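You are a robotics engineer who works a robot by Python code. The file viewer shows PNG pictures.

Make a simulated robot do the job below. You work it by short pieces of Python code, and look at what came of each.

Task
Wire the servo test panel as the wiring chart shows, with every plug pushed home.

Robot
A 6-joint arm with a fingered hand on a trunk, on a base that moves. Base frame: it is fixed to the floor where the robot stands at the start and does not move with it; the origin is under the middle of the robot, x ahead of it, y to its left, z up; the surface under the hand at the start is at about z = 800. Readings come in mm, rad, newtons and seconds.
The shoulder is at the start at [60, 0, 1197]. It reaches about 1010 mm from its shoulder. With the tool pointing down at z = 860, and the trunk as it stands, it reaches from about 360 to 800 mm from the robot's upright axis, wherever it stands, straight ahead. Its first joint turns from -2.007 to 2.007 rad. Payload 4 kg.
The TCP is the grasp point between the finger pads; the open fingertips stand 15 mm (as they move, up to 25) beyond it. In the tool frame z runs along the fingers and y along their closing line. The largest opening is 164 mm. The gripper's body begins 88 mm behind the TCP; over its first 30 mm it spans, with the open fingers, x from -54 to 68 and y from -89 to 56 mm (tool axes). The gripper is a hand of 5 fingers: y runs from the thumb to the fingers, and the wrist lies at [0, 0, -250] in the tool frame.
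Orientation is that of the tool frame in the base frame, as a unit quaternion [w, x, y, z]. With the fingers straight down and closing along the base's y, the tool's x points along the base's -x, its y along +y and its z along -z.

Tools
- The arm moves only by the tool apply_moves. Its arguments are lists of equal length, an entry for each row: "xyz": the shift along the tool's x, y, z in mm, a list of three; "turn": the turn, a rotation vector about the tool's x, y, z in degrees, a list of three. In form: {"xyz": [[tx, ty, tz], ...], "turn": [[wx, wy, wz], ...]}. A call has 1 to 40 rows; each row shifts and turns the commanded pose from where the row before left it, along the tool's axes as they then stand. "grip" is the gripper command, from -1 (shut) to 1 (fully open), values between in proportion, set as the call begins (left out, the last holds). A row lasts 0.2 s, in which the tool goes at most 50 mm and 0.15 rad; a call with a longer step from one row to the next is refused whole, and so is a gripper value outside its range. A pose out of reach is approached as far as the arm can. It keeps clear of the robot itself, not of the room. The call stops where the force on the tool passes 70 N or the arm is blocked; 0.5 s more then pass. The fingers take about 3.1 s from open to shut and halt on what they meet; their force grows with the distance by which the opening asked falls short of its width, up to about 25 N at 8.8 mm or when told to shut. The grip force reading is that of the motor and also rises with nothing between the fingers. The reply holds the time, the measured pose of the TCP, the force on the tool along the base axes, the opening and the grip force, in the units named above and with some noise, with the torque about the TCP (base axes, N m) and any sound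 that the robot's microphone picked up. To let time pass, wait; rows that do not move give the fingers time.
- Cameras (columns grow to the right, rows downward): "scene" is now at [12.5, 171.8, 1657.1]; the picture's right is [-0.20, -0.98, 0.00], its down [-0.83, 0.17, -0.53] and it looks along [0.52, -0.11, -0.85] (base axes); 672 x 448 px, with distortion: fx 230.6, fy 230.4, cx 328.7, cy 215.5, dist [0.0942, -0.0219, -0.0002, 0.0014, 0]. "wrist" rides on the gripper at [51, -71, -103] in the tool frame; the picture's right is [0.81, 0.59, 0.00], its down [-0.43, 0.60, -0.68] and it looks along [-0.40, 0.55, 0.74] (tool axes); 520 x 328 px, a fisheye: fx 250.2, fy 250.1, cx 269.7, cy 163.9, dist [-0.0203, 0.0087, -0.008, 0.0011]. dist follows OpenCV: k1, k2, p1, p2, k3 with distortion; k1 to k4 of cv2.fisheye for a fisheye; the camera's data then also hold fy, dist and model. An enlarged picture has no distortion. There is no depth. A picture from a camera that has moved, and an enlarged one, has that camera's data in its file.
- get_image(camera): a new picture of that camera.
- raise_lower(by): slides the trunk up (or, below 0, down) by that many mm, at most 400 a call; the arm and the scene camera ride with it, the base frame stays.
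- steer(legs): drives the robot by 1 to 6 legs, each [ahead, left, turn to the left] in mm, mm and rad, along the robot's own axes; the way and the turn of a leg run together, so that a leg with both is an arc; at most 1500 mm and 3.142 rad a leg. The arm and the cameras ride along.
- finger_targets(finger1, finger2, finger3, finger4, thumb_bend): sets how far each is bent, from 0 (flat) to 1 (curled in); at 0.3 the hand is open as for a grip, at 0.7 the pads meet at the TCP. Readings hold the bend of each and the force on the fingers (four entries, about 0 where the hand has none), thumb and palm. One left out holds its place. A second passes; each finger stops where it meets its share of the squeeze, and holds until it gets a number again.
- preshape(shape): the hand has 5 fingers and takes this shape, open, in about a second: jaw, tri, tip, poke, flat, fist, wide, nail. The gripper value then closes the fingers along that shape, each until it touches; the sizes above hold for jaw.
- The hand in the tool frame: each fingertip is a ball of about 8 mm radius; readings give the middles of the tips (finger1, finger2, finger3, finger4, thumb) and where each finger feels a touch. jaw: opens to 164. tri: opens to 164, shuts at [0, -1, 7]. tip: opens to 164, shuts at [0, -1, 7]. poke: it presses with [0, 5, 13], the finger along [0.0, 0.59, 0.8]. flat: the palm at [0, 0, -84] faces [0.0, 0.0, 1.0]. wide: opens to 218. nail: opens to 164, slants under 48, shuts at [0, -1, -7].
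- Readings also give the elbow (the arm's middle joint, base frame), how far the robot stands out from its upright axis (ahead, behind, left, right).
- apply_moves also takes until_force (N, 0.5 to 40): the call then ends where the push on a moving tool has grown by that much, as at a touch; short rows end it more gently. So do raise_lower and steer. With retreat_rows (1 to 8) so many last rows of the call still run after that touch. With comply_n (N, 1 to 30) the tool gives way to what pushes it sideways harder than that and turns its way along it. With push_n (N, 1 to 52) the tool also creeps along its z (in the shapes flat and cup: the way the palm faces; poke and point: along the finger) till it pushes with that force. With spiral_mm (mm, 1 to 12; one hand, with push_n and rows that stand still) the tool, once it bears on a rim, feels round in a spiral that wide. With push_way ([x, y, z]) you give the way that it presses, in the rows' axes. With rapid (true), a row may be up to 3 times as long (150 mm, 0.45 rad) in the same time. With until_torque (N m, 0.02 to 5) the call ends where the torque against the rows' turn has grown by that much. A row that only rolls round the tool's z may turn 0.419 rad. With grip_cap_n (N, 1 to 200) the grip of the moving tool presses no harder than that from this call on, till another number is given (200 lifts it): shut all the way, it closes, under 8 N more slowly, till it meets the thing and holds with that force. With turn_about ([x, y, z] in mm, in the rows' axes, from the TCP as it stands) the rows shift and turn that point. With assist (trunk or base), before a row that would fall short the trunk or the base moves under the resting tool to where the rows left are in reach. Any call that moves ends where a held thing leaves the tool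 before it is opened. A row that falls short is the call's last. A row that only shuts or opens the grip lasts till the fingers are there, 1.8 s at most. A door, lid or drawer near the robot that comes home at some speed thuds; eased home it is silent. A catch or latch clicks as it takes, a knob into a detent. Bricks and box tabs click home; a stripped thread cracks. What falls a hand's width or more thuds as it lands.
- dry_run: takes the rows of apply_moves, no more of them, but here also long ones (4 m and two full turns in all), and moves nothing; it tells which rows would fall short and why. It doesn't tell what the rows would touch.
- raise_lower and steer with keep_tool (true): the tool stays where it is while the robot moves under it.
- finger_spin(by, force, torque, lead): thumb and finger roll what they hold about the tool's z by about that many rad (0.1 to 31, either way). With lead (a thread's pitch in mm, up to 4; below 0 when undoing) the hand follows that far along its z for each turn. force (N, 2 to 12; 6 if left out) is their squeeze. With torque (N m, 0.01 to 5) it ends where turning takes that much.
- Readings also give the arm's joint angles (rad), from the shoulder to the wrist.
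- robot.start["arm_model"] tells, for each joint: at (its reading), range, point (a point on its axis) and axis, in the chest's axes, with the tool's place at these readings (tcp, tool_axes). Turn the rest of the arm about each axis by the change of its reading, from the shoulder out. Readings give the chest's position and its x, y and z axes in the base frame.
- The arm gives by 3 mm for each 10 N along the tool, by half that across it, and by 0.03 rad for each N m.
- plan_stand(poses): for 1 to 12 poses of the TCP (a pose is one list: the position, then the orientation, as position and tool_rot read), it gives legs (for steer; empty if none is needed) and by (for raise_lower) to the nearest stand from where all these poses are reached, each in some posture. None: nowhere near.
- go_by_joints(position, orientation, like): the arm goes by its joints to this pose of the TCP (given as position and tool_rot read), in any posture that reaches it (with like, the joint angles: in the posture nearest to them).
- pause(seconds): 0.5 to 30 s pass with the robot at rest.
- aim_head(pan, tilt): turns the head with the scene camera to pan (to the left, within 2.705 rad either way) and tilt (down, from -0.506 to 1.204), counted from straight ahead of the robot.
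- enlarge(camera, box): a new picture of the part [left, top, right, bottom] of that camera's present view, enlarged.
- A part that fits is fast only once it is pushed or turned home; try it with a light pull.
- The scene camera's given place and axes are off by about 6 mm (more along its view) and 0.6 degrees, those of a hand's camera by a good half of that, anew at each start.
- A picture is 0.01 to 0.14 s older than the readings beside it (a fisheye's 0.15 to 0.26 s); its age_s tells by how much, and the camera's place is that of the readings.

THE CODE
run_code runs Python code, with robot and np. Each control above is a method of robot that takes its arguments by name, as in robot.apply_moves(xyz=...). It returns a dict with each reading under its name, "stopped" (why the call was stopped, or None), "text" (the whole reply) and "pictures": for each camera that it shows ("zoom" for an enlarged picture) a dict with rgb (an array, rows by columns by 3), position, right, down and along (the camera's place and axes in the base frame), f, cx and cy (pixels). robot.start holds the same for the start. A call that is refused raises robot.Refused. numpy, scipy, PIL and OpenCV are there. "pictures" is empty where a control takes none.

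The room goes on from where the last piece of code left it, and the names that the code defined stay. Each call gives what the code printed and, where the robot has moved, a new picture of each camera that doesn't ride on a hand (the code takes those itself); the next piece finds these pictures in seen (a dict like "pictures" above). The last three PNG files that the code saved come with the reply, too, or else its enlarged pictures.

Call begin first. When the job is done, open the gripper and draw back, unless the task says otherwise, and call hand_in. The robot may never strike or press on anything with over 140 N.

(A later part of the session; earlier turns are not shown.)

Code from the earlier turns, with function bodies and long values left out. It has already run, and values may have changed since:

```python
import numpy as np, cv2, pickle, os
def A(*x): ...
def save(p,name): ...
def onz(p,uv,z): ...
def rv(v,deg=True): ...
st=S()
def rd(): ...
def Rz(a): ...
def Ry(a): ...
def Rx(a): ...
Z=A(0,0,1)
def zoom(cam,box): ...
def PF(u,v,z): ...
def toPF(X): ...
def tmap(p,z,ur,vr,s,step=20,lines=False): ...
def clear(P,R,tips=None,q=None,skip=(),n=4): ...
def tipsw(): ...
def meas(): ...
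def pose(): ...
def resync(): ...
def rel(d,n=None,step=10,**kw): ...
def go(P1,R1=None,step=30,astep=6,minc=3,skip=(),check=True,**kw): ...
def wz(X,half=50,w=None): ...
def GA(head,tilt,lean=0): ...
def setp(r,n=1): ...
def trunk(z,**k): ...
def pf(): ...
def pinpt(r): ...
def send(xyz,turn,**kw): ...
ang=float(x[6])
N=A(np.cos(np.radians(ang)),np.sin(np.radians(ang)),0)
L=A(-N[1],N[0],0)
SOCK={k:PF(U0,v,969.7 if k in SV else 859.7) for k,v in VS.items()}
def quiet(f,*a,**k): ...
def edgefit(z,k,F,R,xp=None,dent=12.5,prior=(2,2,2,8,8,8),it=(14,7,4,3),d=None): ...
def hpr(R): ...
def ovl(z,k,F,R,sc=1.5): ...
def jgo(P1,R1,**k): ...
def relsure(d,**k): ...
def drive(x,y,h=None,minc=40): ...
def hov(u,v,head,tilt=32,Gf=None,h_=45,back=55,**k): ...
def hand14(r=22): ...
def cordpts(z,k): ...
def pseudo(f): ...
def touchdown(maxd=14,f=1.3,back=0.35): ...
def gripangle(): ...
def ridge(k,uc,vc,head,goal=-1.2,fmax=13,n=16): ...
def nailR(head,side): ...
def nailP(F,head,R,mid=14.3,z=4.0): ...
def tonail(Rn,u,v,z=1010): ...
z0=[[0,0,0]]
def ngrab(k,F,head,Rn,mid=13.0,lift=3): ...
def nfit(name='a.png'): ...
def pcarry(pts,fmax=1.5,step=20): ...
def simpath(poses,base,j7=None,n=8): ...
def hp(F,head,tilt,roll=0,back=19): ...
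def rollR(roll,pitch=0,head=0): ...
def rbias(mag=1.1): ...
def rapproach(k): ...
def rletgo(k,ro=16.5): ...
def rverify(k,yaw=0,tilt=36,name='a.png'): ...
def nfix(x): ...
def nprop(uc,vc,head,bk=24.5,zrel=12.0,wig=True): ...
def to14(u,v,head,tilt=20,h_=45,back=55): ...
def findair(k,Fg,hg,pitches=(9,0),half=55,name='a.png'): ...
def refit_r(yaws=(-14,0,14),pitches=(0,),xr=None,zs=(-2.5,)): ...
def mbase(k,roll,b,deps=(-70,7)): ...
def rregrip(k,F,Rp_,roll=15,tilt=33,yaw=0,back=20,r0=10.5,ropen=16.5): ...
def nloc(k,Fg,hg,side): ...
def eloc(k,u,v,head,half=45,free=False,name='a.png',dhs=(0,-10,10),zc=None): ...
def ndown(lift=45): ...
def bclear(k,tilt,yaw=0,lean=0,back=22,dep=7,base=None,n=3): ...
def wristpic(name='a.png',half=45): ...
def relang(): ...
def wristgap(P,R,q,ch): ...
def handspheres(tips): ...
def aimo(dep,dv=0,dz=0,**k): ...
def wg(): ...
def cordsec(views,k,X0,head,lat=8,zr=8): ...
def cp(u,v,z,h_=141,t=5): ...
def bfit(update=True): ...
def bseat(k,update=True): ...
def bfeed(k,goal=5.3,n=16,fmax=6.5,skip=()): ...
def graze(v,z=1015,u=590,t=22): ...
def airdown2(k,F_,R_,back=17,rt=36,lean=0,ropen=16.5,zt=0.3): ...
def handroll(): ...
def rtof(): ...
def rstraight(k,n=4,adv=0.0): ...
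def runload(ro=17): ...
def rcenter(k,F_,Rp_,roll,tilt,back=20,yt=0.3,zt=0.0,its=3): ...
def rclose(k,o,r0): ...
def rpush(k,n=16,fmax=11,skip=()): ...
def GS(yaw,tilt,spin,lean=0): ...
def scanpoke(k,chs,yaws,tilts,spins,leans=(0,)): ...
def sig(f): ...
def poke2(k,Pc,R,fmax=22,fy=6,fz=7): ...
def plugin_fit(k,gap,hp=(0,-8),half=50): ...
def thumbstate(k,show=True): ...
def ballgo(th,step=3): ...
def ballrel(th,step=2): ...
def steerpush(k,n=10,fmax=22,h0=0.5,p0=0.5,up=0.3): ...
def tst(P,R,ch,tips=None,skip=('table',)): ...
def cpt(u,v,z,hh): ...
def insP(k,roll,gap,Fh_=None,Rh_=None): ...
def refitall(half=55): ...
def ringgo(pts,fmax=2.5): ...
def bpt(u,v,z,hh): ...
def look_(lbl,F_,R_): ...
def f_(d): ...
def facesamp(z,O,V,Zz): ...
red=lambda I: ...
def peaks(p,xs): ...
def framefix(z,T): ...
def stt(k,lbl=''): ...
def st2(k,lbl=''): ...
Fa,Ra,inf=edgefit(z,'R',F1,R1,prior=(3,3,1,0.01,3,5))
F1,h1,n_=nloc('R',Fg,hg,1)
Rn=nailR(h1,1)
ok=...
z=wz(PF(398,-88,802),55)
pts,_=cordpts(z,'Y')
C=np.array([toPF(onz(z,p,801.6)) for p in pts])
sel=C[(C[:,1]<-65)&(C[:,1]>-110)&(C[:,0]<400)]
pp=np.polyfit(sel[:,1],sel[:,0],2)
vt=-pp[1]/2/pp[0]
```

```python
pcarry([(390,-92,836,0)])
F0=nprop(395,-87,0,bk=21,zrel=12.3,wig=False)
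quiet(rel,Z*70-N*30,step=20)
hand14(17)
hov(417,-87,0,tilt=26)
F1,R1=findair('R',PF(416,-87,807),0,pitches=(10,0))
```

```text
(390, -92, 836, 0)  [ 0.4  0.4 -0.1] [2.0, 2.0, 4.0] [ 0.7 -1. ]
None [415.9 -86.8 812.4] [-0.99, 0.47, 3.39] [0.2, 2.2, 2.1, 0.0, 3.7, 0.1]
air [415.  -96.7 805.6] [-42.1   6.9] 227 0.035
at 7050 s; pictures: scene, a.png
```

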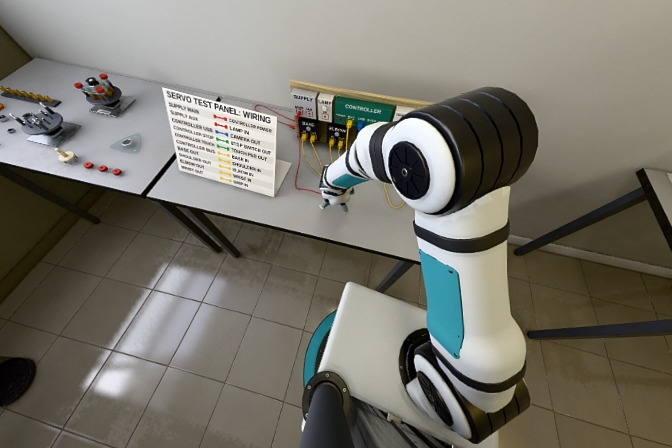

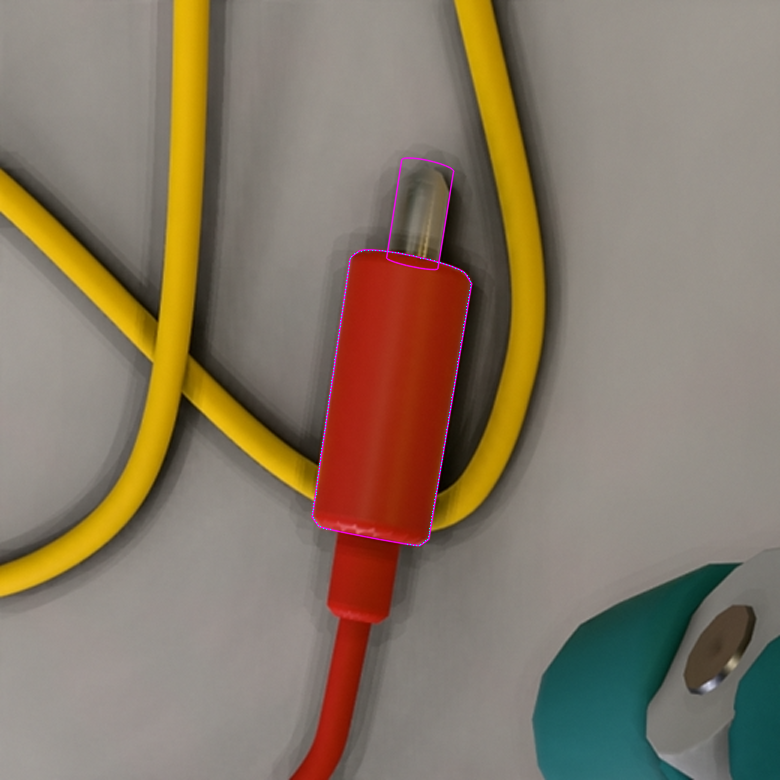

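```python
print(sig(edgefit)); print(pseudo(edgefit))
FV=[]
P0,R0=pose()
def addview(F_,R_):
    rd(); z=wz(F_-R_[:,0]*14,55); Fa,Ra,inf=edgefit(z,'R',F_,R_,prior=(3,3,3,0.01,5,5)); FV.append((z,Fa,Ra,inf)); print(np.round(toPF(z['position'])),np.round(toPF(Fa),1),np.round(hpr(Ra)[:2],1),inf['n'],round(inf['rms'],3))
addview(F1,R1)
hov(408,-90,-42,tilt=28,h_=30,back=50); addview(F1,R1)
hov(408,-90,-85,tilt=35,h_=25,back=55); addview(F1,R1)
save(np.hstack([cv2.resize(ovl(z,'R',Fa,Ra),(420,420)) for z,Fa,Ra,_ in FV]),'a.png')
```

```text
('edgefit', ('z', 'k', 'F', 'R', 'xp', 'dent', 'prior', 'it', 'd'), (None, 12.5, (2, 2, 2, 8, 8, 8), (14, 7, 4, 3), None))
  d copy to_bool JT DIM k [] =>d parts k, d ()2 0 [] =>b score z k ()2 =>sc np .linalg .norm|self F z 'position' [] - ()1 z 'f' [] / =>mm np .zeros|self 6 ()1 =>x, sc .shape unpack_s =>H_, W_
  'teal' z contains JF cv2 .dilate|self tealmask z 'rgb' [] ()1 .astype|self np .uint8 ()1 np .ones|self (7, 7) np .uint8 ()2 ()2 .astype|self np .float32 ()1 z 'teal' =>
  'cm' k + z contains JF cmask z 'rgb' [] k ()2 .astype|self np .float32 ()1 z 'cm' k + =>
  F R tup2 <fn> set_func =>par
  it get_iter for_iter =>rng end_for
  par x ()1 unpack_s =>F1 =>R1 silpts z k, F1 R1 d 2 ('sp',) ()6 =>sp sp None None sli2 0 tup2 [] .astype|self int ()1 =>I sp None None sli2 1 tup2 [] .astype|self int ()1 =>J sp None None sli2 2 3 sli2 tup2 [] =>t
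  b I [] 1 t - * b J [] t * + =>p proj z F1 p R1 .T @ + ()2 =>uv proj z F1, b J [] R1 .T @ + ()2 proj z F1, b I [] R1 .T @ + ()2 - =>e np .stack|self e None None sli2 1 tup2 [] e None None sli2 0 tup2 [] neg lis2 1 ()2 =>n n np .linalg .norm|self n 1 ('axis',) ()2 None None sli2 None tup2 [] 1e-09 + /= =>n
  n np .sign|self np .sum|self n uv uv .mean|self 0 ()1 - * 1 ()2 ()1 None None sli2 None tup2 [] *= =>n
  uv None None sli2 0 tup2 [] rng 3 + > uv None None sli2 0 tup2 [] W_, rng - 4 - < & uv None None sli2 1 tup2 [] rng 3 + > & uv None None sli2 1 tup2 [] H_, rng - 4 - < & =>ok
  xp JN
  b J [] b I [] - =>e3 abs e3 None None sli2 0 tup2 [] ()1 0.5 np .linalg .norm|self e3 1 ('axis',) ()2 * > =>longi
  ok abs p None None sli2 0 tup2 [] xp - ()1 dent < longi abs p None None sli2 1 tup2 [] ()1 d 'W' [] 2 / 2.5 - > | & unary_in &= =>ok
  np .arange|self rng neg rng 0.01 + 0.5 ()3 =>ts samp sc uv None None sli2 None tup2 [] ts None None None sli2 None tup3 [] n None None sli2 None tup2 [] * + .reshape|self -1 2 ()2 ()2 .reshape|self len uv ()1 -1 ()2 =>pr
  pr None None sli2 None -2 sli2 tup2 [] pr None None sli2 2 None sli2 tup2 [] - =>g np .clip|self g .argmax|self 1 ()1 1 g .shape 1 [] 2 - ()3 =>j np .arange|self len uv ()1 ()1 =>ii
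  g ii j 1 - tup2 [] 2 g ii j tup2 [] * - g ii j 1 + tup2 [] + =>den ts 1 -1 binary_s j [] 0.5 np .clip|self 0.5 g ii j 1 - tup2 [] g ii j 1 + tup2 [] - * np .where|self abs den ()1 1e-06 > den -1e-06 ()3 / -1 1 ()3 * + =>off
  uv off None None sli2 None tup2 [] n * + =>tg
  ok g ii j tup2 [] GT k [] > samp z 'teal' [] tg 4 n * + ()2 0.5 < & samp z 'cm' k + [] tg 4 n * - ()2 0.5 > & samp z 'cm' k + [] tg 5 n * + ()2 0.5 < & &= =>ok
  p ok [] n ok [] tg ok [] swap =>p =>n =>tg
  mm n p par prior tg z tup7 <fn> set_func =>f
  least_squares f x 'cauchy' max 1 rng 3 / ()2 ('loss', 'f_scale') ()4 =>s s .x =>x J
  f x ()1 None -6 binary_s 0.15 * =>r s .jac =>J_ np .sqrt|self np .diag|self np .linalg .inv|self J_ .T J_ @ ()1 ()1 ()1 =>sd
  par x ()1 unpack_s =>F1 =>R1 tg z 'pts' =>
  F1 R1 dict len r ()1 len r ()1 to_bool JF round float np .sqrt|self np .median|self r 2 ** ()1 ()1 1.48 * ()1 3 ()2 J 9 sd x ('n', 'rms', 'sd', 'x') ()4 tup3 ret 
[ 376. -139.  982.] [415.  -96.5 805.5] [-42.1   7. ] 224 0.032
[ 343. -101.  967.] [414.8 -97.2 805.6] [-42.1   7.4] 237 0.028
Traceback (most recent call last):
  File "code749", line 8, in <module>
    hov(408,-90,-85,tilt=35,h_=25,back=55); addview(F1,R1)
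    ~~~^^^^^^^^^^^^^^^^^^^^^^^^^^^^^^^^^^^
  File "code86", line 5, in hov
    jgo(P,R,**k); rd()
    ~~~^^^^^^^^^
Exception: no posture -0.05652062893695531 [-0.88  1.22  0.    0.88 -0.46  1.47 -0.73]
at 7053 s; pictures: scene, 14947_zoom.png, 14953_zoom.png
```

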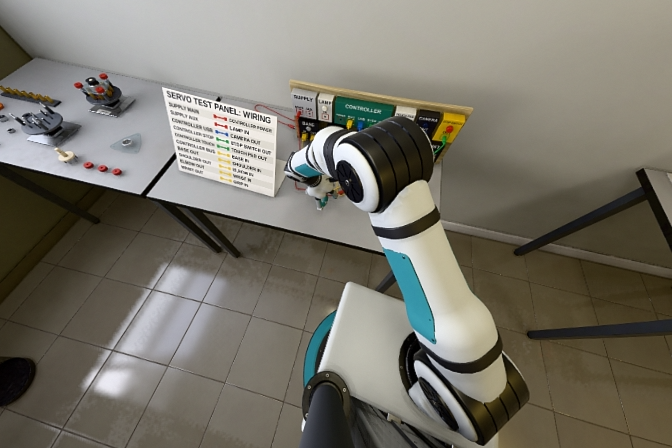

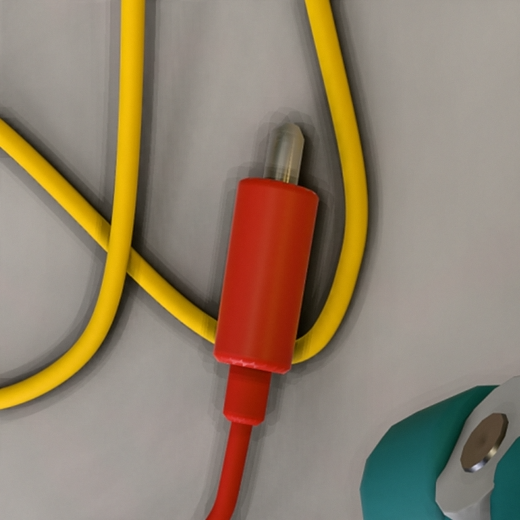

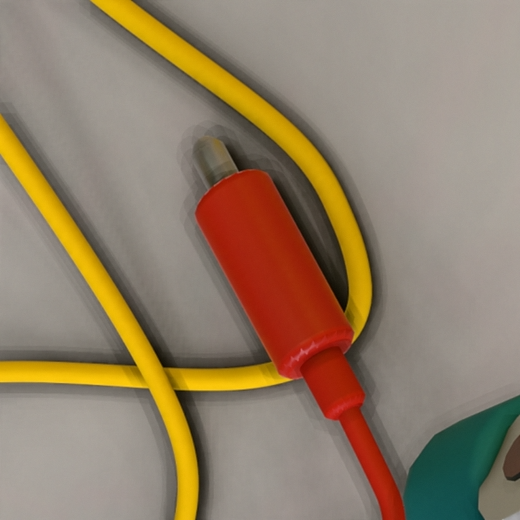

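```python
print(pseudo(meas)); print(pseudo(pose)); print(pseudo(tipsw))
Ft=PF(414.8,-97.0,806.2); Rt=Rz(ang-42.1)@Ry(7.2)
Rg=GA(-42.1,37-7.2)
setp(15)
def pinw():
    P,R=meas(); tp=st.r['fingertips']; return P+R@(A(tp[0])+A(tp[3]))/2
G=Ft-Rt[:,0]*39
quiet(go,G+Z*30-Rg@pinpt(10),Rg,step=12); quiet(go,G+Z*4-Rg@pinpt(10),Rg,step=4,check=False,until_force=2.5); rd()
print(toPF(pinw()),st.r['joint angles'])
print(touchdown(12,1.2,0.0),st.r['mean force'],pf(),st.r['touch'])
z=wz(Ft-Rt[:,0]*22,55); Fa,Ra,inf=edgefit(z,'R',Ft,Rt,prior=(3,3,3,0.01,5,5))
print(toPF(Fa),hpr(Ra),inf['n'],Rt.T@(Ft-pinw()),Ra.T@(Fa-pinw()))
save(ovl(z,'R',Fa,Ra),'a.png')
```

```text
wrist ()0 'tcp' [] unpack_s =>P, R rpose ()0 unpack_s =>P2, R2
  0.65 P * 0.35 P2 * + R tup2 ret 
  getattr st 'cmd' None ()3 JNN meas ()0 st =>cmd
  st .cmd 0 [] .copy|self ()0 st .cmd 1 [] .copy|self ()0 tup2 ret 
  swap
  pose ()0 unpack_s =>P, R st .r 'fingertips' [] get_iter t swap lis0 swap get_iter for_iter =>t, P R A t ()1 @ + list_app J end_for swap =>t ret  swap =>t reraise
[387.77 -70.02 816.11] [-0.885, 0.855, 0.0, 1.621, -0.77, 0.794, -1.044]
Traceback (most recent call last):
  File "code750", line 10, in <module>
    print(touchdown(12,1.2,0.0),st.r['mean force'],pf(),st.r['touch'])
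                                                        ~~~~^^^^^^^^^
KeyError: 'touch'
at 7061 s; pictures: scene
```

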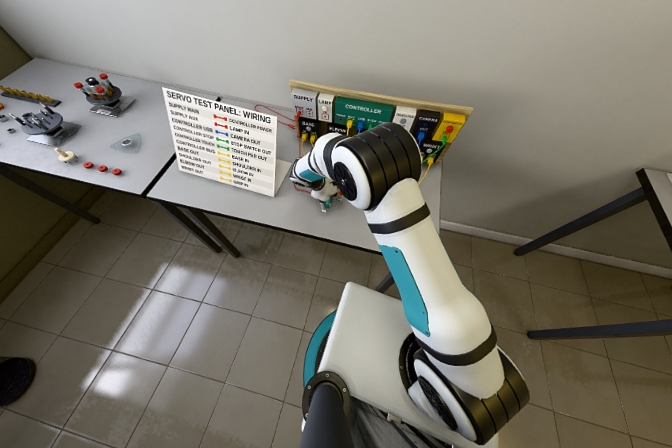

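```python
rd(); print(toPF(pinw()),[np.round(toPF(t),1) for t in tipsw()[0:4:3]],st.r['mean force'],pf(),st.r.get('touch'),st.r['fingertips'])
z=wz(Ft-Rt[:,0]*22,55); Fa,Ra,inf=edgefit(z,'R',Ft,Rt,prior=(3,3,3,0.01,5,5))
print(toPF(Fa),hpr(Ra),inf['n'],Rt.T@(Ft-pinw()),Ra.T@(Fa-pinw()))
save(ovl(z,'R',Fa,Ra),'a.png')
```

```text
[387.02 -71.94 809.97] [array([376.5, -82.9, 811.6]), array([397.3, -60.8, 810.5])] [-0.18, 0.14, 0.19] (0.0, 0.4) [None, None, None, [-14.3, -1.0, 15.4], None] [[14.7, -5.3, 5.5], [16.1, 22.0, -32.1], [-16.2, 22.1, -32.1], [-15.6, -5.4, 6.8], [0.2, 27.9, -39.9]]
[414.28 -97.7  806.43] [-41.99   7.6    0.01] 281 [37.59  0.02  0.95] [37.63 -0.91  1.46]
at 7062 s; pictures: scene, a.png
```

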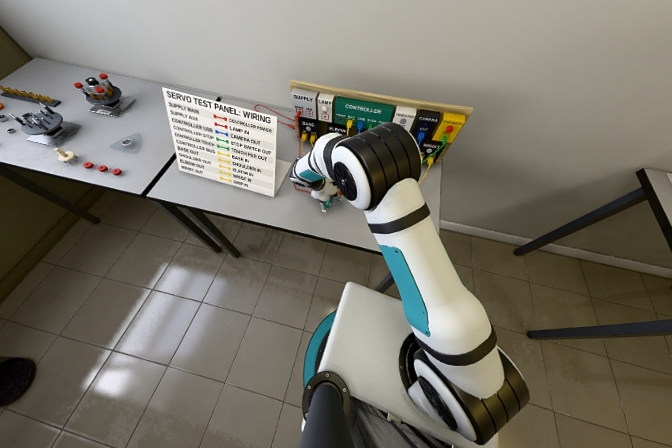

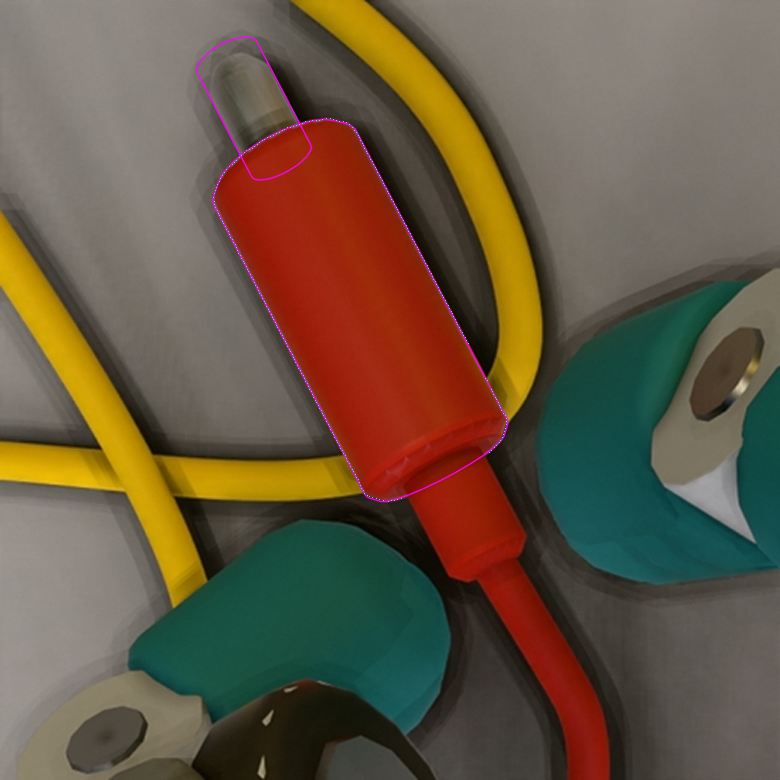

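```python
print(pseudo(gripangle))
def cpts(F_,R_):
    P,R=meas(); t=st.r.get('touch') or [None]*5; o=[]
    for i in (0,3):
        o.append(None if t[i] is None else np.round(R_.T@(P+R@A(t[i])-F_),1).tolist())
    tt=[None if t[i] is None else np.round(A(t[i])-A(st.r['fingertips'][i]),1).tolist() for i in (0,3)]
    return o,tt
send(z0,z0,grip_cap_n=13); setp(14)
quiet(rel,Rt@A(3.2,-0.5,0.3),n=3,filt=0); rd()
z=wz(Ft-Rt[:,0]*22,55); Fa,Ra,inf=edgefit(z,'R',Ft,Rt,prior=(3,3,3,0.01,5,5))
print(toPF(Fa),hpr(Ra),inf['n'],Rt.T@(Ft-pinw()),Ra.T@(Fa-pinw()),pf(),cpts(Fa,Ra))
for r_ in (11.5,10.0):
    setp(r_); rd()
    z=wz(Ft-Rt[:,0]*22,55); Fa,Ra,inf=edgefit(z,'R',Fa,Ra,prior=(3,3,3,0.01,5,5))
    print(r_,toPF(Fa),hpr(Ra),inf['n'],Ra.T@(Fa-pinw()),pf(),cpts(Fa,Ra),st.r['fingertips'][0],st.r['fingertips'][3])
save(ovl(z,'R',Fa,Ra),'a.png')
```

```text
st .r .get|self 'touch' ()1 =>t pose ()0 unpack_s =>P, R lis0 =>out
  t to_bool JT ret None
  (0, 3) get_iter for_iter =>i end_for
  t, i [] JN isinstance t, i [] str ()2 to_bool JF out .append|self None ()1 J
  R A t, i [] ()1 A st .r 'fingertips' [] i [] ()1 - @ =>d, out .append|self round float np .degrees|self np .arcsin|self d 2 [] np .linalg .norm|self d ()1 / ()1 ()1 ()1 0 ()2 ()1 J
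  out ret 
[413.97 -97.74 805.48] [-42.12   7.71  -0.  ] 250 [34.22  0.93  1.03] [34.18 -0.16  0.61] (2.6, 0.3) ([[-30.8, -14.3, -10.5], [-32.4, 14.3, -11.5]], [[1.0, 3.5, 9.6], [-0.8, 5.1, 10.1]])
11.5 [415.26 -96.85 807.91] [-44.18  -0.19  -0.14] 258 [34.76  1.49 -2.34] (3.7, 1.9) ([[-34.6, -12.0, -7.3], [-34.9, 8.2, -6.6]], [[-0.3, 4.2, 9.1], [1.1, 5.1, 7.0]]) [9.2, -3.4, 5.7] [-12.4, -4.9, 7.4]
10.0 [419.24 -91.79 807.97] [-30.67  -2.09  -0.41] 255 [36.01  1.66 -2.91] (7.5, 4.0) ([[-36.9, -8.1, -2.8], [-35.5, 3.7, 0.7]], [[-3.5, 2.6, 4.5], [4.6, 1.2, 2.4]]) [10.7, -3.8, 8.2] [-9.3, -3.2, 6.7]
at 7069 s; pictures: scene, a.png
```

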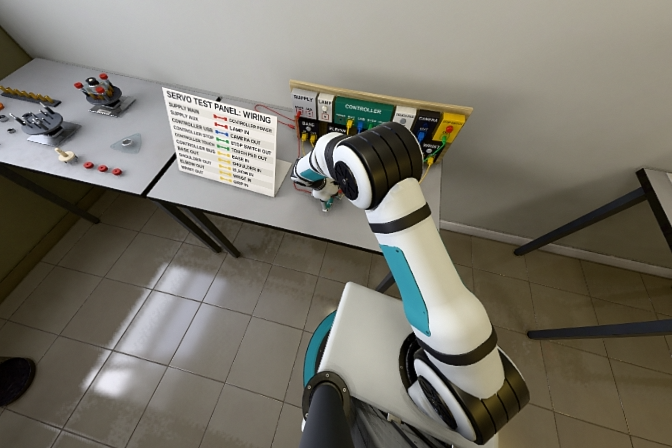

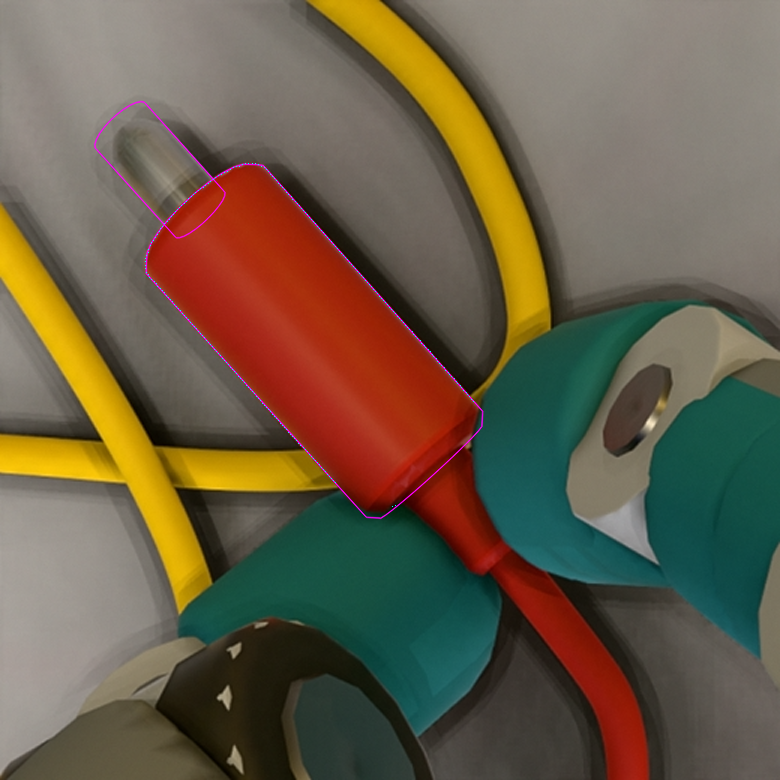

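```python
setp(15); rd(); relsure(Z*35,step=6); rd(); resync()
F1,R1=findair('R',PF(417,-94,807),-36,pitches=(7,0))
print(pseudo(insP)); print(pseudo(rollR))
def pinchpose(k,back,zt=0,roll=0,rt=37,gap=0,head=0,yt=0):
    R=rv(N*roll)@GA(head,rt); G=SOCK[k]-N*(gap+back)+rv(N*roll)@(-Z*zt-L*yt)
    return G-R@pinpt(13),R
for ch_ in [st.r['chest position'],(-136,-396,1230),(-134,-304,1230),(-134,-150,1230),(-134,-50,1230)]:
    print(ch_,[tst(*pinchpose('MAIN',b,roll=r_),ch_,skip=('plugMAIN',)) for b,r_ in ((20,0),(34,0),(20,-10))])
```

```text
air [ 418.5 -100.4  804.4] [-44.8   0.9] 233 0.019
  holdpose SOCK k [] N gap * - rollR roll ()1 Fh_ JNN st .Fh J Fh_ Rh_ JNN st .Rh ()4 ret  Rh_ ()4 ret 
  Rz ang head + ()1 Ry pitch ()1 @ Rx roll ()1 @ ret 
[-136.7, -394.8, 1130.1] [None, None, None]
(-136, -396, 1230) [None, None, None]
(-134, -304, 1230) [(0.79, [-0.7, 0.6, -2.0], (11.4, 'upper', 'f4l2')), (0.81, [-0.7, 0.6, -1.9], (6.7, 'chart', 'neck')), (0.58, [-0.7, 0.8, -2.1], (11.4, 'upper', 'f4l2'))]
(-134, -150, 1230) [(1.07, [-1.0, 0.3, -1.8], (11.4, 'upper', 'f4l2')), (1.03, [-1.0, 0.3, -1.7], (6.7, 'chart', 'neck')), (0.88, [-1.0, 0.5, -1.9], (11.4, 'upper', 'f4l2'))]
(-134, -50, 1230) [(0.88, [-1.2, 0.2, -1.7], (11.4, 'upper', 'f4l2')), (0.82, [-1.3, 0.2, -1.5], (6.7, 'chart', 'neck')), (0.93, [-1.2, 0.4, -1.7], (11.4, 'upper', 'f4l2'))]
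at 7073 s; pictures: scene, a.png
```

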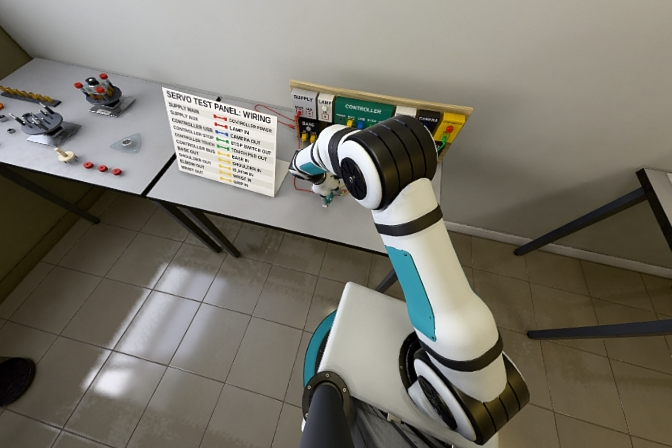

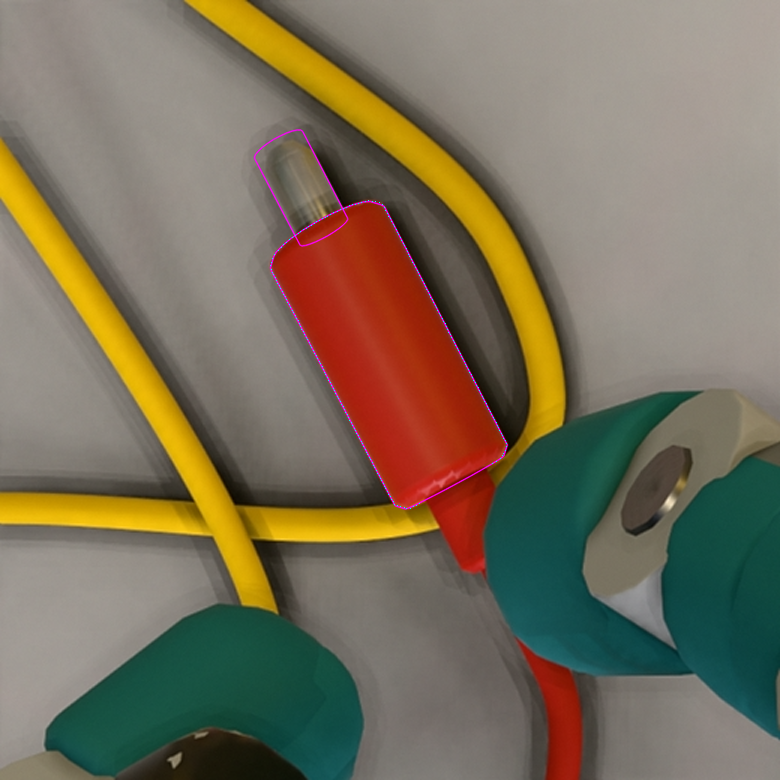

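```python
quiet(go,PF(380,-60,960),GA(0,37),step=25)
trunk(1230); drive(-138,-307,0)
P,R=pinchpose('MAIN',22,zt=0,roll=-8)
setp(17)
quiet(jgo,PF(470,20,1060),R)
quiet(go,P+Z*45-L*40-N*10,R,step=20)
quiet(go,P+Z*28,R,step=12,skip=('plugMAIN',)); rd()
FM=SOCK['MAIN'].copy(); RM=Rz(ang)
z=wz(FM-N*14,55); Fa,Ra,inf=edgefit(z,'R',FM,RM,prior=(4,4,4,0.01,3,3),it=(24,14,7,4,3))
print(toPF(Fa),hpr(Ra),inf['n'],toPF(FM)); save(ovl(z,'R',Fa,Ra),'a.png')
```

```text
trunk None [-136.3, -395.0, 1229.1]
drive None [-137.5, -309.4, 0.001]
[623.77 141.06 968.25] [1.15 0.15 0.  ] 161 [625.39 142.15 969.75]
at 7086 s; pictures: scene, a.png
```

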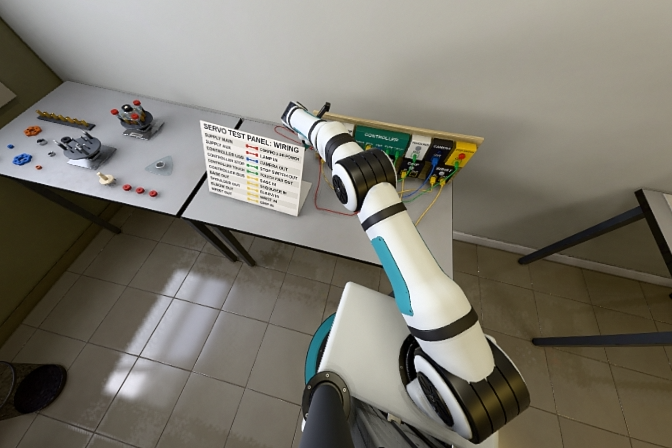

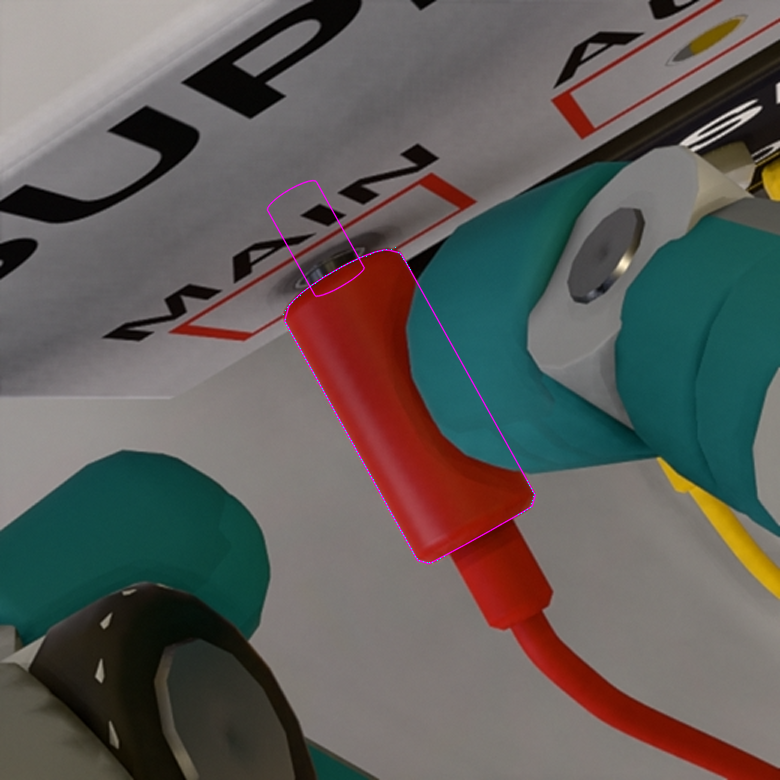

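```python
FM=Fa.copy(); RM=Rz(ang)@Rx(-8)
def tipsavg(n=3):
    o=[]
    for i in range(n):
        rd(); t=st.r.get('touch') or [None]*5
        o.append(np.r_[st.r['fingertips'][0],st.r['fingertips'][3],t[0] if t[0] else [np.nan]*3,t[3] if t[3] else [np.nan]*3,toPF(st.r['mean force'])])
    return np.mean(o,0)
Rg=rv(N*-8)@GA(0,37)
CAL=[]
for zt in (-5,-2.5,0,2.5,5,7.5):
    setp(16)
    G=FM-RM@A(21,0,zt)
    quiet(go,G-Rg@pinpt(13),Rg,step=4,check=False); rd()
    z=wz(FM-N*14,55); Fa,Ra,inf=edgefit(z,'R',FM,Rz(ang),prior=(3,3,3,0.01,2,2))
    d=RM.T@(Fa-pinw()); d0=RM.T@(FM-pinw())
    setp(12.8); setp(10.5); o=tipsavg()
    P,R=meas()
    c1=RM.T@(P+R@o[6:9]-FM); c4=RM.T@(P+R@o[9:12]-FM)
    print(zt,'fit',np.round(d,1),'kin',np.round(d0,1),'D %.2f'%np.linalg.norm(o[0:3]-o[3:6]),np.round(o[:6],1),'c',np.round(c1,1),np.round(c4,1),'F',np.round(o[12:],1),pf(),np.round(o[6:9]-o[0:3],1),np.round(o[9:12]-o[3:6],1))
    CAL.append((zt,d,o))
setp(16)
```

```text
-5 fit [20.9  1.1 -5.8] kin [20.2 -0.2 -5.9] D 22.97 [ 11.   -4.2   5.4 -11.9  -4.1   7.2] c [-21.5  -5.4   2.4] [-20.1   7.    2.3] F [ 0.2 -0.2  0.2] (2.3, 2.1) [-5.8  2.3  3.6] [4.8 1.2 2.7]
-2.5 fit [20.1  2.  -3.8] kin [18.9  0.5 -3.4] D 25.02 [ 11.7  -4.5   7.2 -13.3  -3.5   6.9] c [-20.6  -5.4   1.2] [-19.5   7.1   1.9] F [ 0.1 -0.1  0.2] (3.1, 3.3) [-6.1  1.9  0.6] [ 6.5 -0.4  1. ]
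0 fit [21.8  0.2  0.1] kin [20.5 -1.3 -0.4] D 25.81 [ 12.3  -4.4   7.7 -13.5  -4.4   7. ] c [-20.8  -5.8   0.7] [-20.9   8.2   0.6] F [1.1 0.4 0.8] (3.6, 3.8) [-5.8  0.3 -0.9] [ 6.1  0.6 -0.1]
2.5 fit [21.8  3.   2.9] kin [20.4  1.4  2.8] D 23.85 [ 12.2  -3.9   8.1 -11.6  -3.4   6.7] c [-20.7  -7.1  -2.6] [-20.7   4.9  -1.1] F [-0.5  0.3 -0. ] (1.9, 2.3) [-6.1 -1.3 -1.8] [ 5.7 -2.9 -1.5]
5 fit [22.2  1.6  4. ] kin [20.5 -0.1  3.6] D 22.41 [ 11.2  -3.6   7.6 -11.1  -5.2   6.1] c [-21.6  -5.6  -1.3] [-21.4   5.   -1.6] F [0.6 0.7 0. ] (0.6, 1.8) [-5.5 -2.6 -3.7] [ 6.2 -1.  -1.8]
7.5 fit [21.8  0.7  6.8] kin [21.2 -0.3  6. ] D 24.70 [ 12.3  -4.    5.8 -12.4  -4.1   5.6] c [nan nan nan] [nan nan nan] F [-0.1 -0.1  0.2] (0.1, 0.0) [nan nan nan] [nan nan nan]
at 7125 s; pictures: scene, 15075_zoom.png, 15089_zoom.png, 15103_zoom.png
```

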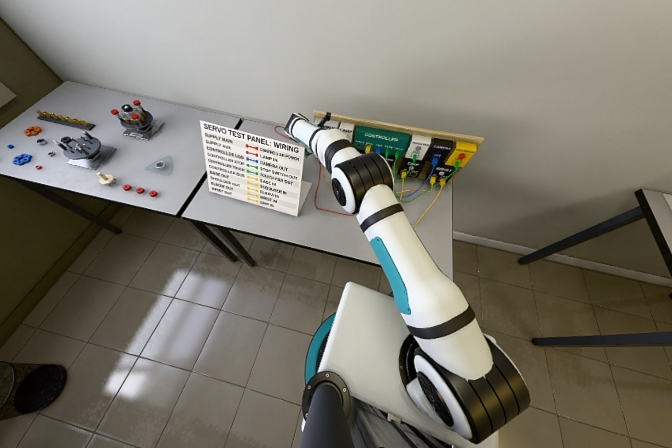

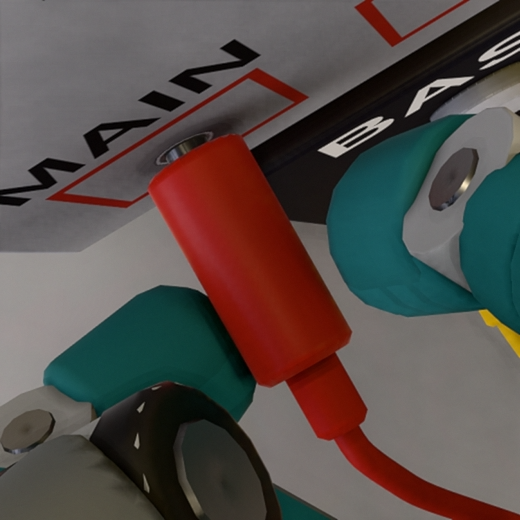

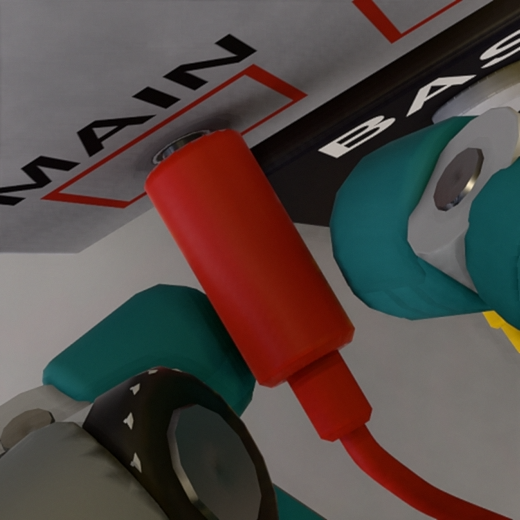

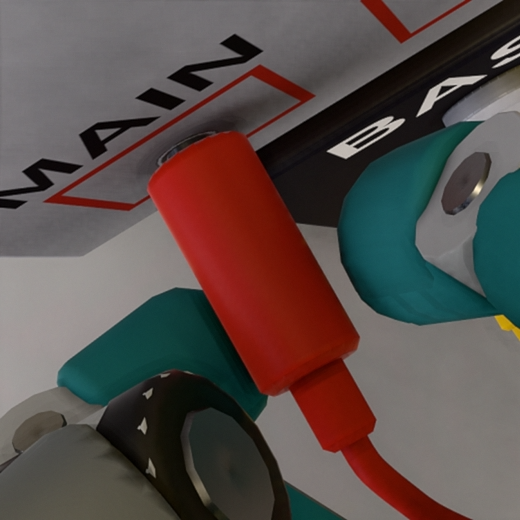

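```python
G=FM-RM@A(21,0,-0.3); quiet(go,G-Rg@pinpt(13),Rg,step=4,check=False)
G=FM-RM@A(35,0.5,-0.3); print(clear(G-Rg@pinpt(10),Rg,skip=('plugMAIN',)))
quiet(go,G-Rg@pinpt(10),Rg,step=4,check=False); rd()
def mrep(lbl):
    o=tipsavg(2); P,R=meas()
    z=wz(FM-N*16,55); Fa,Ra,inf=edgefit(z,'R',FM,Rz(ang),prior=(3,3,3,0.01,2,2))
    c1=RM.T@(P+R@o[6:9]-Fa); c4=RM.T@(P+R@o[9:12]-Fa)
    print(lbl,'u%.1f'%toPF(Fa)[0],'rel',np.round(RM.T@(Fa-pinw()),1),'D %.1f'%np.linalg.norm(o[0:3]-o[3:6]),np.round(o[:6],1),'c',np.round(c1,1),np.round(c4,1),'F',np.round(o[12:],1),pf(),'SND' if st.snd else '')
    return z,Fa,Ra,o
st.snd=False
mrep('open'); setp(11.5); setp(9.5); mrep('9.5'); setp(7.5); z,Fa,Ra,o=mrep('7.5')
save(ovl(z,'R',Fa,Ra),'a.png')
```

```text
[(1.7, 'chart', 'neck'), (27.1, 'upper', 'f1l2'), (43.4, 'lower', 'f4l2'), (55.0, 'lamp', 'f1l0')]
open u625.6 rel [35.9  1.1 -2.1] D 31.3 [ 15.4  -5.    6.2 -15.9  -5.1   5.7] c [nan nan nan] [nan nan nan] F [-0.2 -0.1  0.1] (0.1, 0.1) 
9.5 u625.5 rel [37.   0.4 -0.2] D 20.5 [  9.1  -3.3   7.1 -11.4  -2.9   6.2] c [-37.1  -3.2  -0.3] [-36.    3.    0.7] F [ 0.2 -0.2 -0.2] (1.9, 1.7) 
7.5 u625.6 rel [37.   0.8  1.1] D 20.0 [  9.6  -1.6   8.3 -10.3  -3.    8. ] c [-36.2  -3.6  -0.5] [-36.8   2.5   0.1] F [-0.1  0.7  0.3] (3.8, 4.3)
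at 7134 s; pictures: scene, a.png
```

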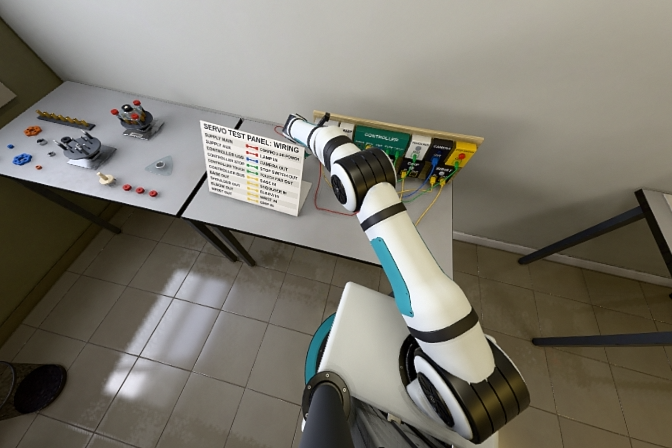

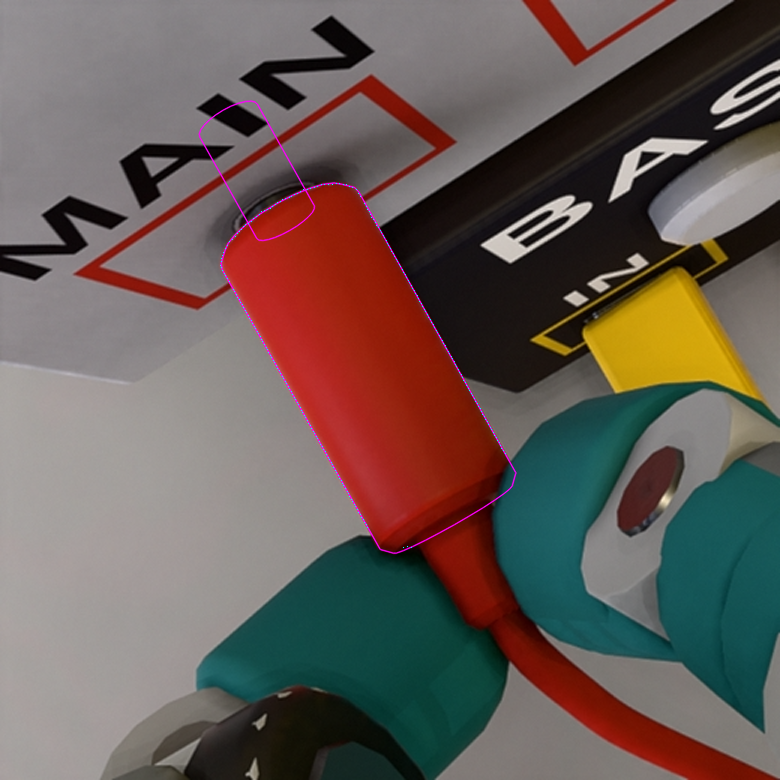

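```python
for i in range(14):
    quiet(rel,N*1.5,n=2,filt=0)
    z,Fa,Ra,o=mrep(i)
    if o[12]<-13 or np.linalg.norm(o[0:3]-o[3:6])>23.5: break
save(ovl(z,'R',Fa,Ra),'a.png')
```

```text
0 u625.5 rel [37.2  1.4  1.5] D 19.1 [ 9.1 -1.   7.8 -9.9 -2.4  7.7] c [-38.   -5.5  -1.1] [-37.7   2.   -0.9] F [-2.4 -0.1 -0.4] (4.1, 4.4) 
1 u625.7 rel [36.6  2.2  1.6] D 20.1 [  9.5  -0.3   7.1 -10.6  -0.9   7.4] c [-35.6  -5.5  -0.8] [-37.    1.5  -1.5] F [-4.1  0.3  0.3] (4.0, 4.5) 
2 u626.3 rel [34.2  2.8  2.5] D 18.1 [ 9.9 -2.7  6.6 -8.2 -1.8  7.3] c [-31.6  -6.1  -1.6] [-31.6   2.4  -0.6] F [-5.5  0.  -0.4] (4.9, 5.2) 
3 u624.9 rel [33.   3.5  0.7] D 18.5 [ 9.9 -2.7  6.6 -8.6 -2.   7. ] c [-30.3  -7.5   0.1] [-31.4   1.3   0.1] F [-6.9 -0.  -0.2] (5.6, 5.6) 
4 u625.6 rel [33.1  2.5  0.5] D 19.0 [10.2 -2.3  7.3 -8.7 -0.5  6.8] c [-29.8  -6.7   0.9] [-30.5   2.2   2.3] F [-8.3 -0.6 -0.3] (5.9, 6.0) 
5 u626.1 rel [32.2  1.6  3.2] D 19.0 [10.2 -2.3  7.3 -8.7 -0.5  6.8] c [-28.6  -5.9  -1.3] [-29.    3.3  -1.3] F [-8.5 -0.2 -0. ] (6.2, 6.4) 
6 u626.4 rel [32.5  0.6  2.2] D 19.4 [ 9.5 -1.3  6.6 -9.8  0.5  7.4] c [-29.2  -5.5  -0.5] [-29.5   4.9   0.1] F [-10.1   0.1  -0.2] (6.9, 7.0) 
7 u626.7 rel [32.5 -0.6  3.1] D 19.4 [ 9.6  0.2  7.2 -9.8  0.5  7.4] c [-29.4  -4.4  -1.8] [-30.2   5.8  -0.9] F [-11.9   0.6   0.2] (7.7, 7.9) 
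8 u626.6 rel [31.5  0.1  2.1] D 17.0 [ 8.6  2.2  5.8 -8.4  1.8  6.1] c [-28.   -5.2  -1.8] [-28.9   5.   -1.3] F [-12.3   0.3   0.4] (6.6, 6.8) 
9 u626.6 rel [31.5 -0.2  1.9] D 17.4 [ 8.6  2.2  5.8 -8.8  2.8  5.5] c [-27.4  -4.7  -0.8] [-28.8   5.3  -0.4] F [-12.   -0.1   1.2] (7.1, 7.1) 
10 u626.5 rel [31.3  0.7  1.8] D 17.7 [ 9.3  2.7  5.5 -8.4  3.   5.6] c [-27.9  -5.3  -1.5] [-29.4   4.8  -0.3] F [-13.6  -0.1   1.7] (7.8, 7.2)
at 7153 s; pictures: scene, a.png
```

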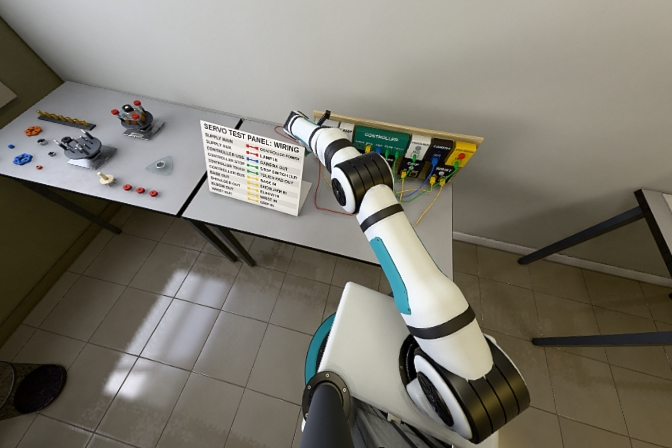

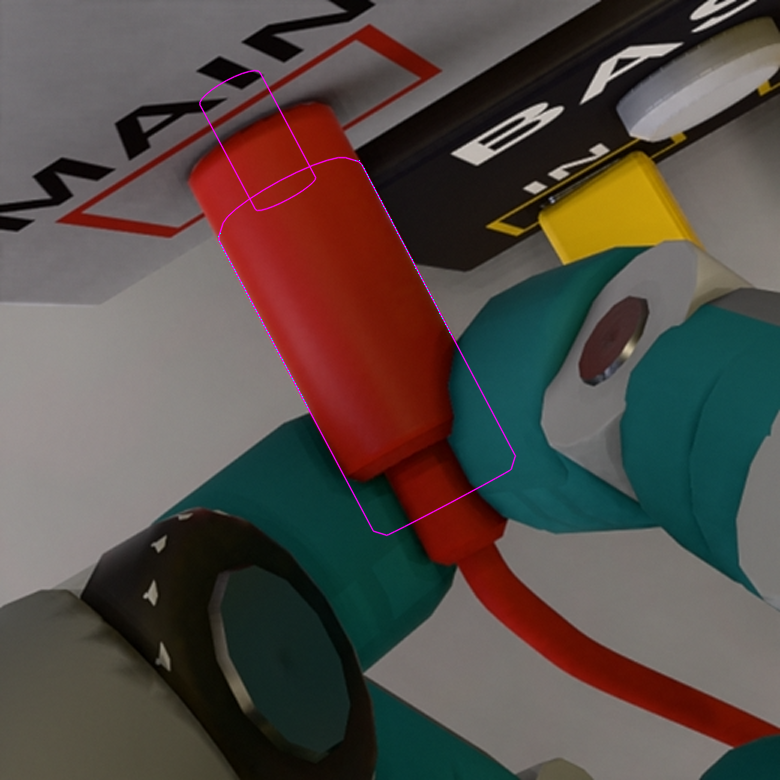

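```python
ims=[]
for i in range(14):
    quiet(relsure,-N*1.5,n=2,filt=0); rd(); f=toPF(st.r['mean force'])
    print(i,np.round(f,1),pf(),st.r['fingertips'][0],st.r['fingertips'][3])
    if f[0]>-1.5 and len(ims)==0: ims.append(wz(FM-N*6,22)['rgb'])
    if f[0]>1.6 or (len(ims) and i>=11): break
ims.append(wz(FM-N*6,22)['rgb'])
setp(16); rd(); resync(); ims.append(wz(FM-N*6,22)['rgb'])
save(np.hstack([cv2.resize(i_,(420,420)) for i_ in ims]),'a.png')
```

```text
0 [-11.1   0.3   1. ] (6.3, 6.8) [9.3, 2.7, 5.5] [-8.4, 3.0, 5.6]
1 [-9.7  1.7  0.1] (5.1, 6.3) [9.8, 2.3, 6.2] [-10.5, 2.6, 6.3]
2 [-7.6  1.6  0.5] (4.0, 5.8) [8.8, 1.2, 7.0] [-10.1, 1.4, 6.8]
3 [-6.6  1.1 -0.4] (3.7, 5.3) [8.8, 1.2, 7.0] [-10.8, 1.0, 8.1]
4 [-4.3  0.9 -0.2] (3.3, 4.5) [10.1, 0.4, 5.4] [-10.0, -0.6, 6.1]
5 [-4.1  1.4  0.1] (2.5, 4.4) [9.6, -1.3, 6.0] [-9.7, -1.1, 6.7]
6 [-3.2  1.   0.2] (2.5, 3.8) [9.0, -2.9, 6.6] [-9.9, -2.3, 8.3]
7 [-2.6  0.6  0. ] (2.5, 3.3) [9.4, -4.1, 7.4] [-9.3, -3.0, 7.7]
8 [-1.4  0.4  0. ] (2.1, 3.1) [8.4, -5.1, 7.0] [-9.5, -3.9, 7.7]
9 [0.5 0.2 0.1] (1.8, 2.3) [9.0, -5.4, 6.8] [-9.8, -5.2, 7.9]
10 [-0.2  0.1 -0.2] (1.5, 2.6) [8.9, -9.5, 6.9] [-11.2, -8.2, 8.8]
11 [ 0.3  0.7 -0.1] (1.0, 2.7) [8.3, -9.3, 6.4] [-11.2, -8.2, 8.8]
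at 7169 s; pictures: scene, a.png
```

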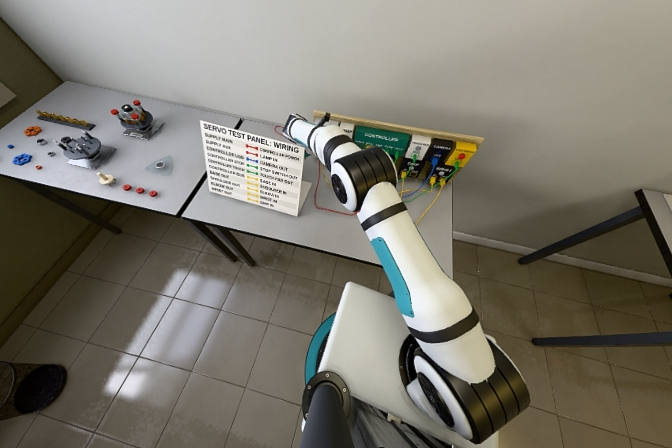

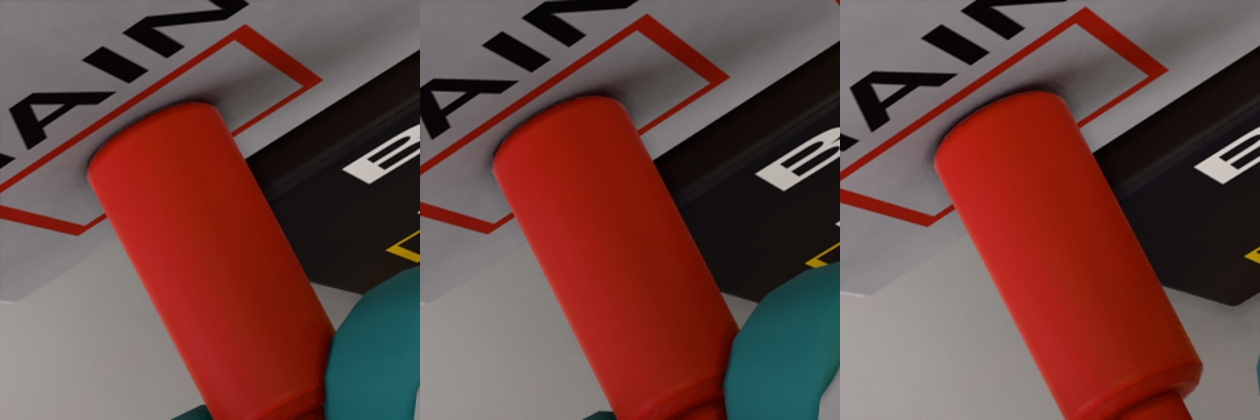

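```python
P,R=pose()
quiet(go,P+Z*28+N*10,R,step=10,check=False)
quiet(go,P+Z*45+N*10-L*50,R,step=15)
quiet(go,PF(470,0,1030),GA(0,30),step=25)
quiet(jgo,PF(385,-65,900),GA(-45,10))
Rg=GA(-45,0)
quiet(go,PF(378,-66,850)-Rg@pinpt(10),Rg,step=20); rd()
print(st.r['joint angles'])
F1,R1=findair('R',PF(418.5,-100.4,806),-45,pitches=(2,))
```

```text
[-0.555, 0.853, 0.0, 1.738, 0.007, 0.55, -1.913]
air [ 418.6 -101.6  805.6] [-43.8   3.3] 228 0.024
at 7178 s; pictures: scene, a.png
```

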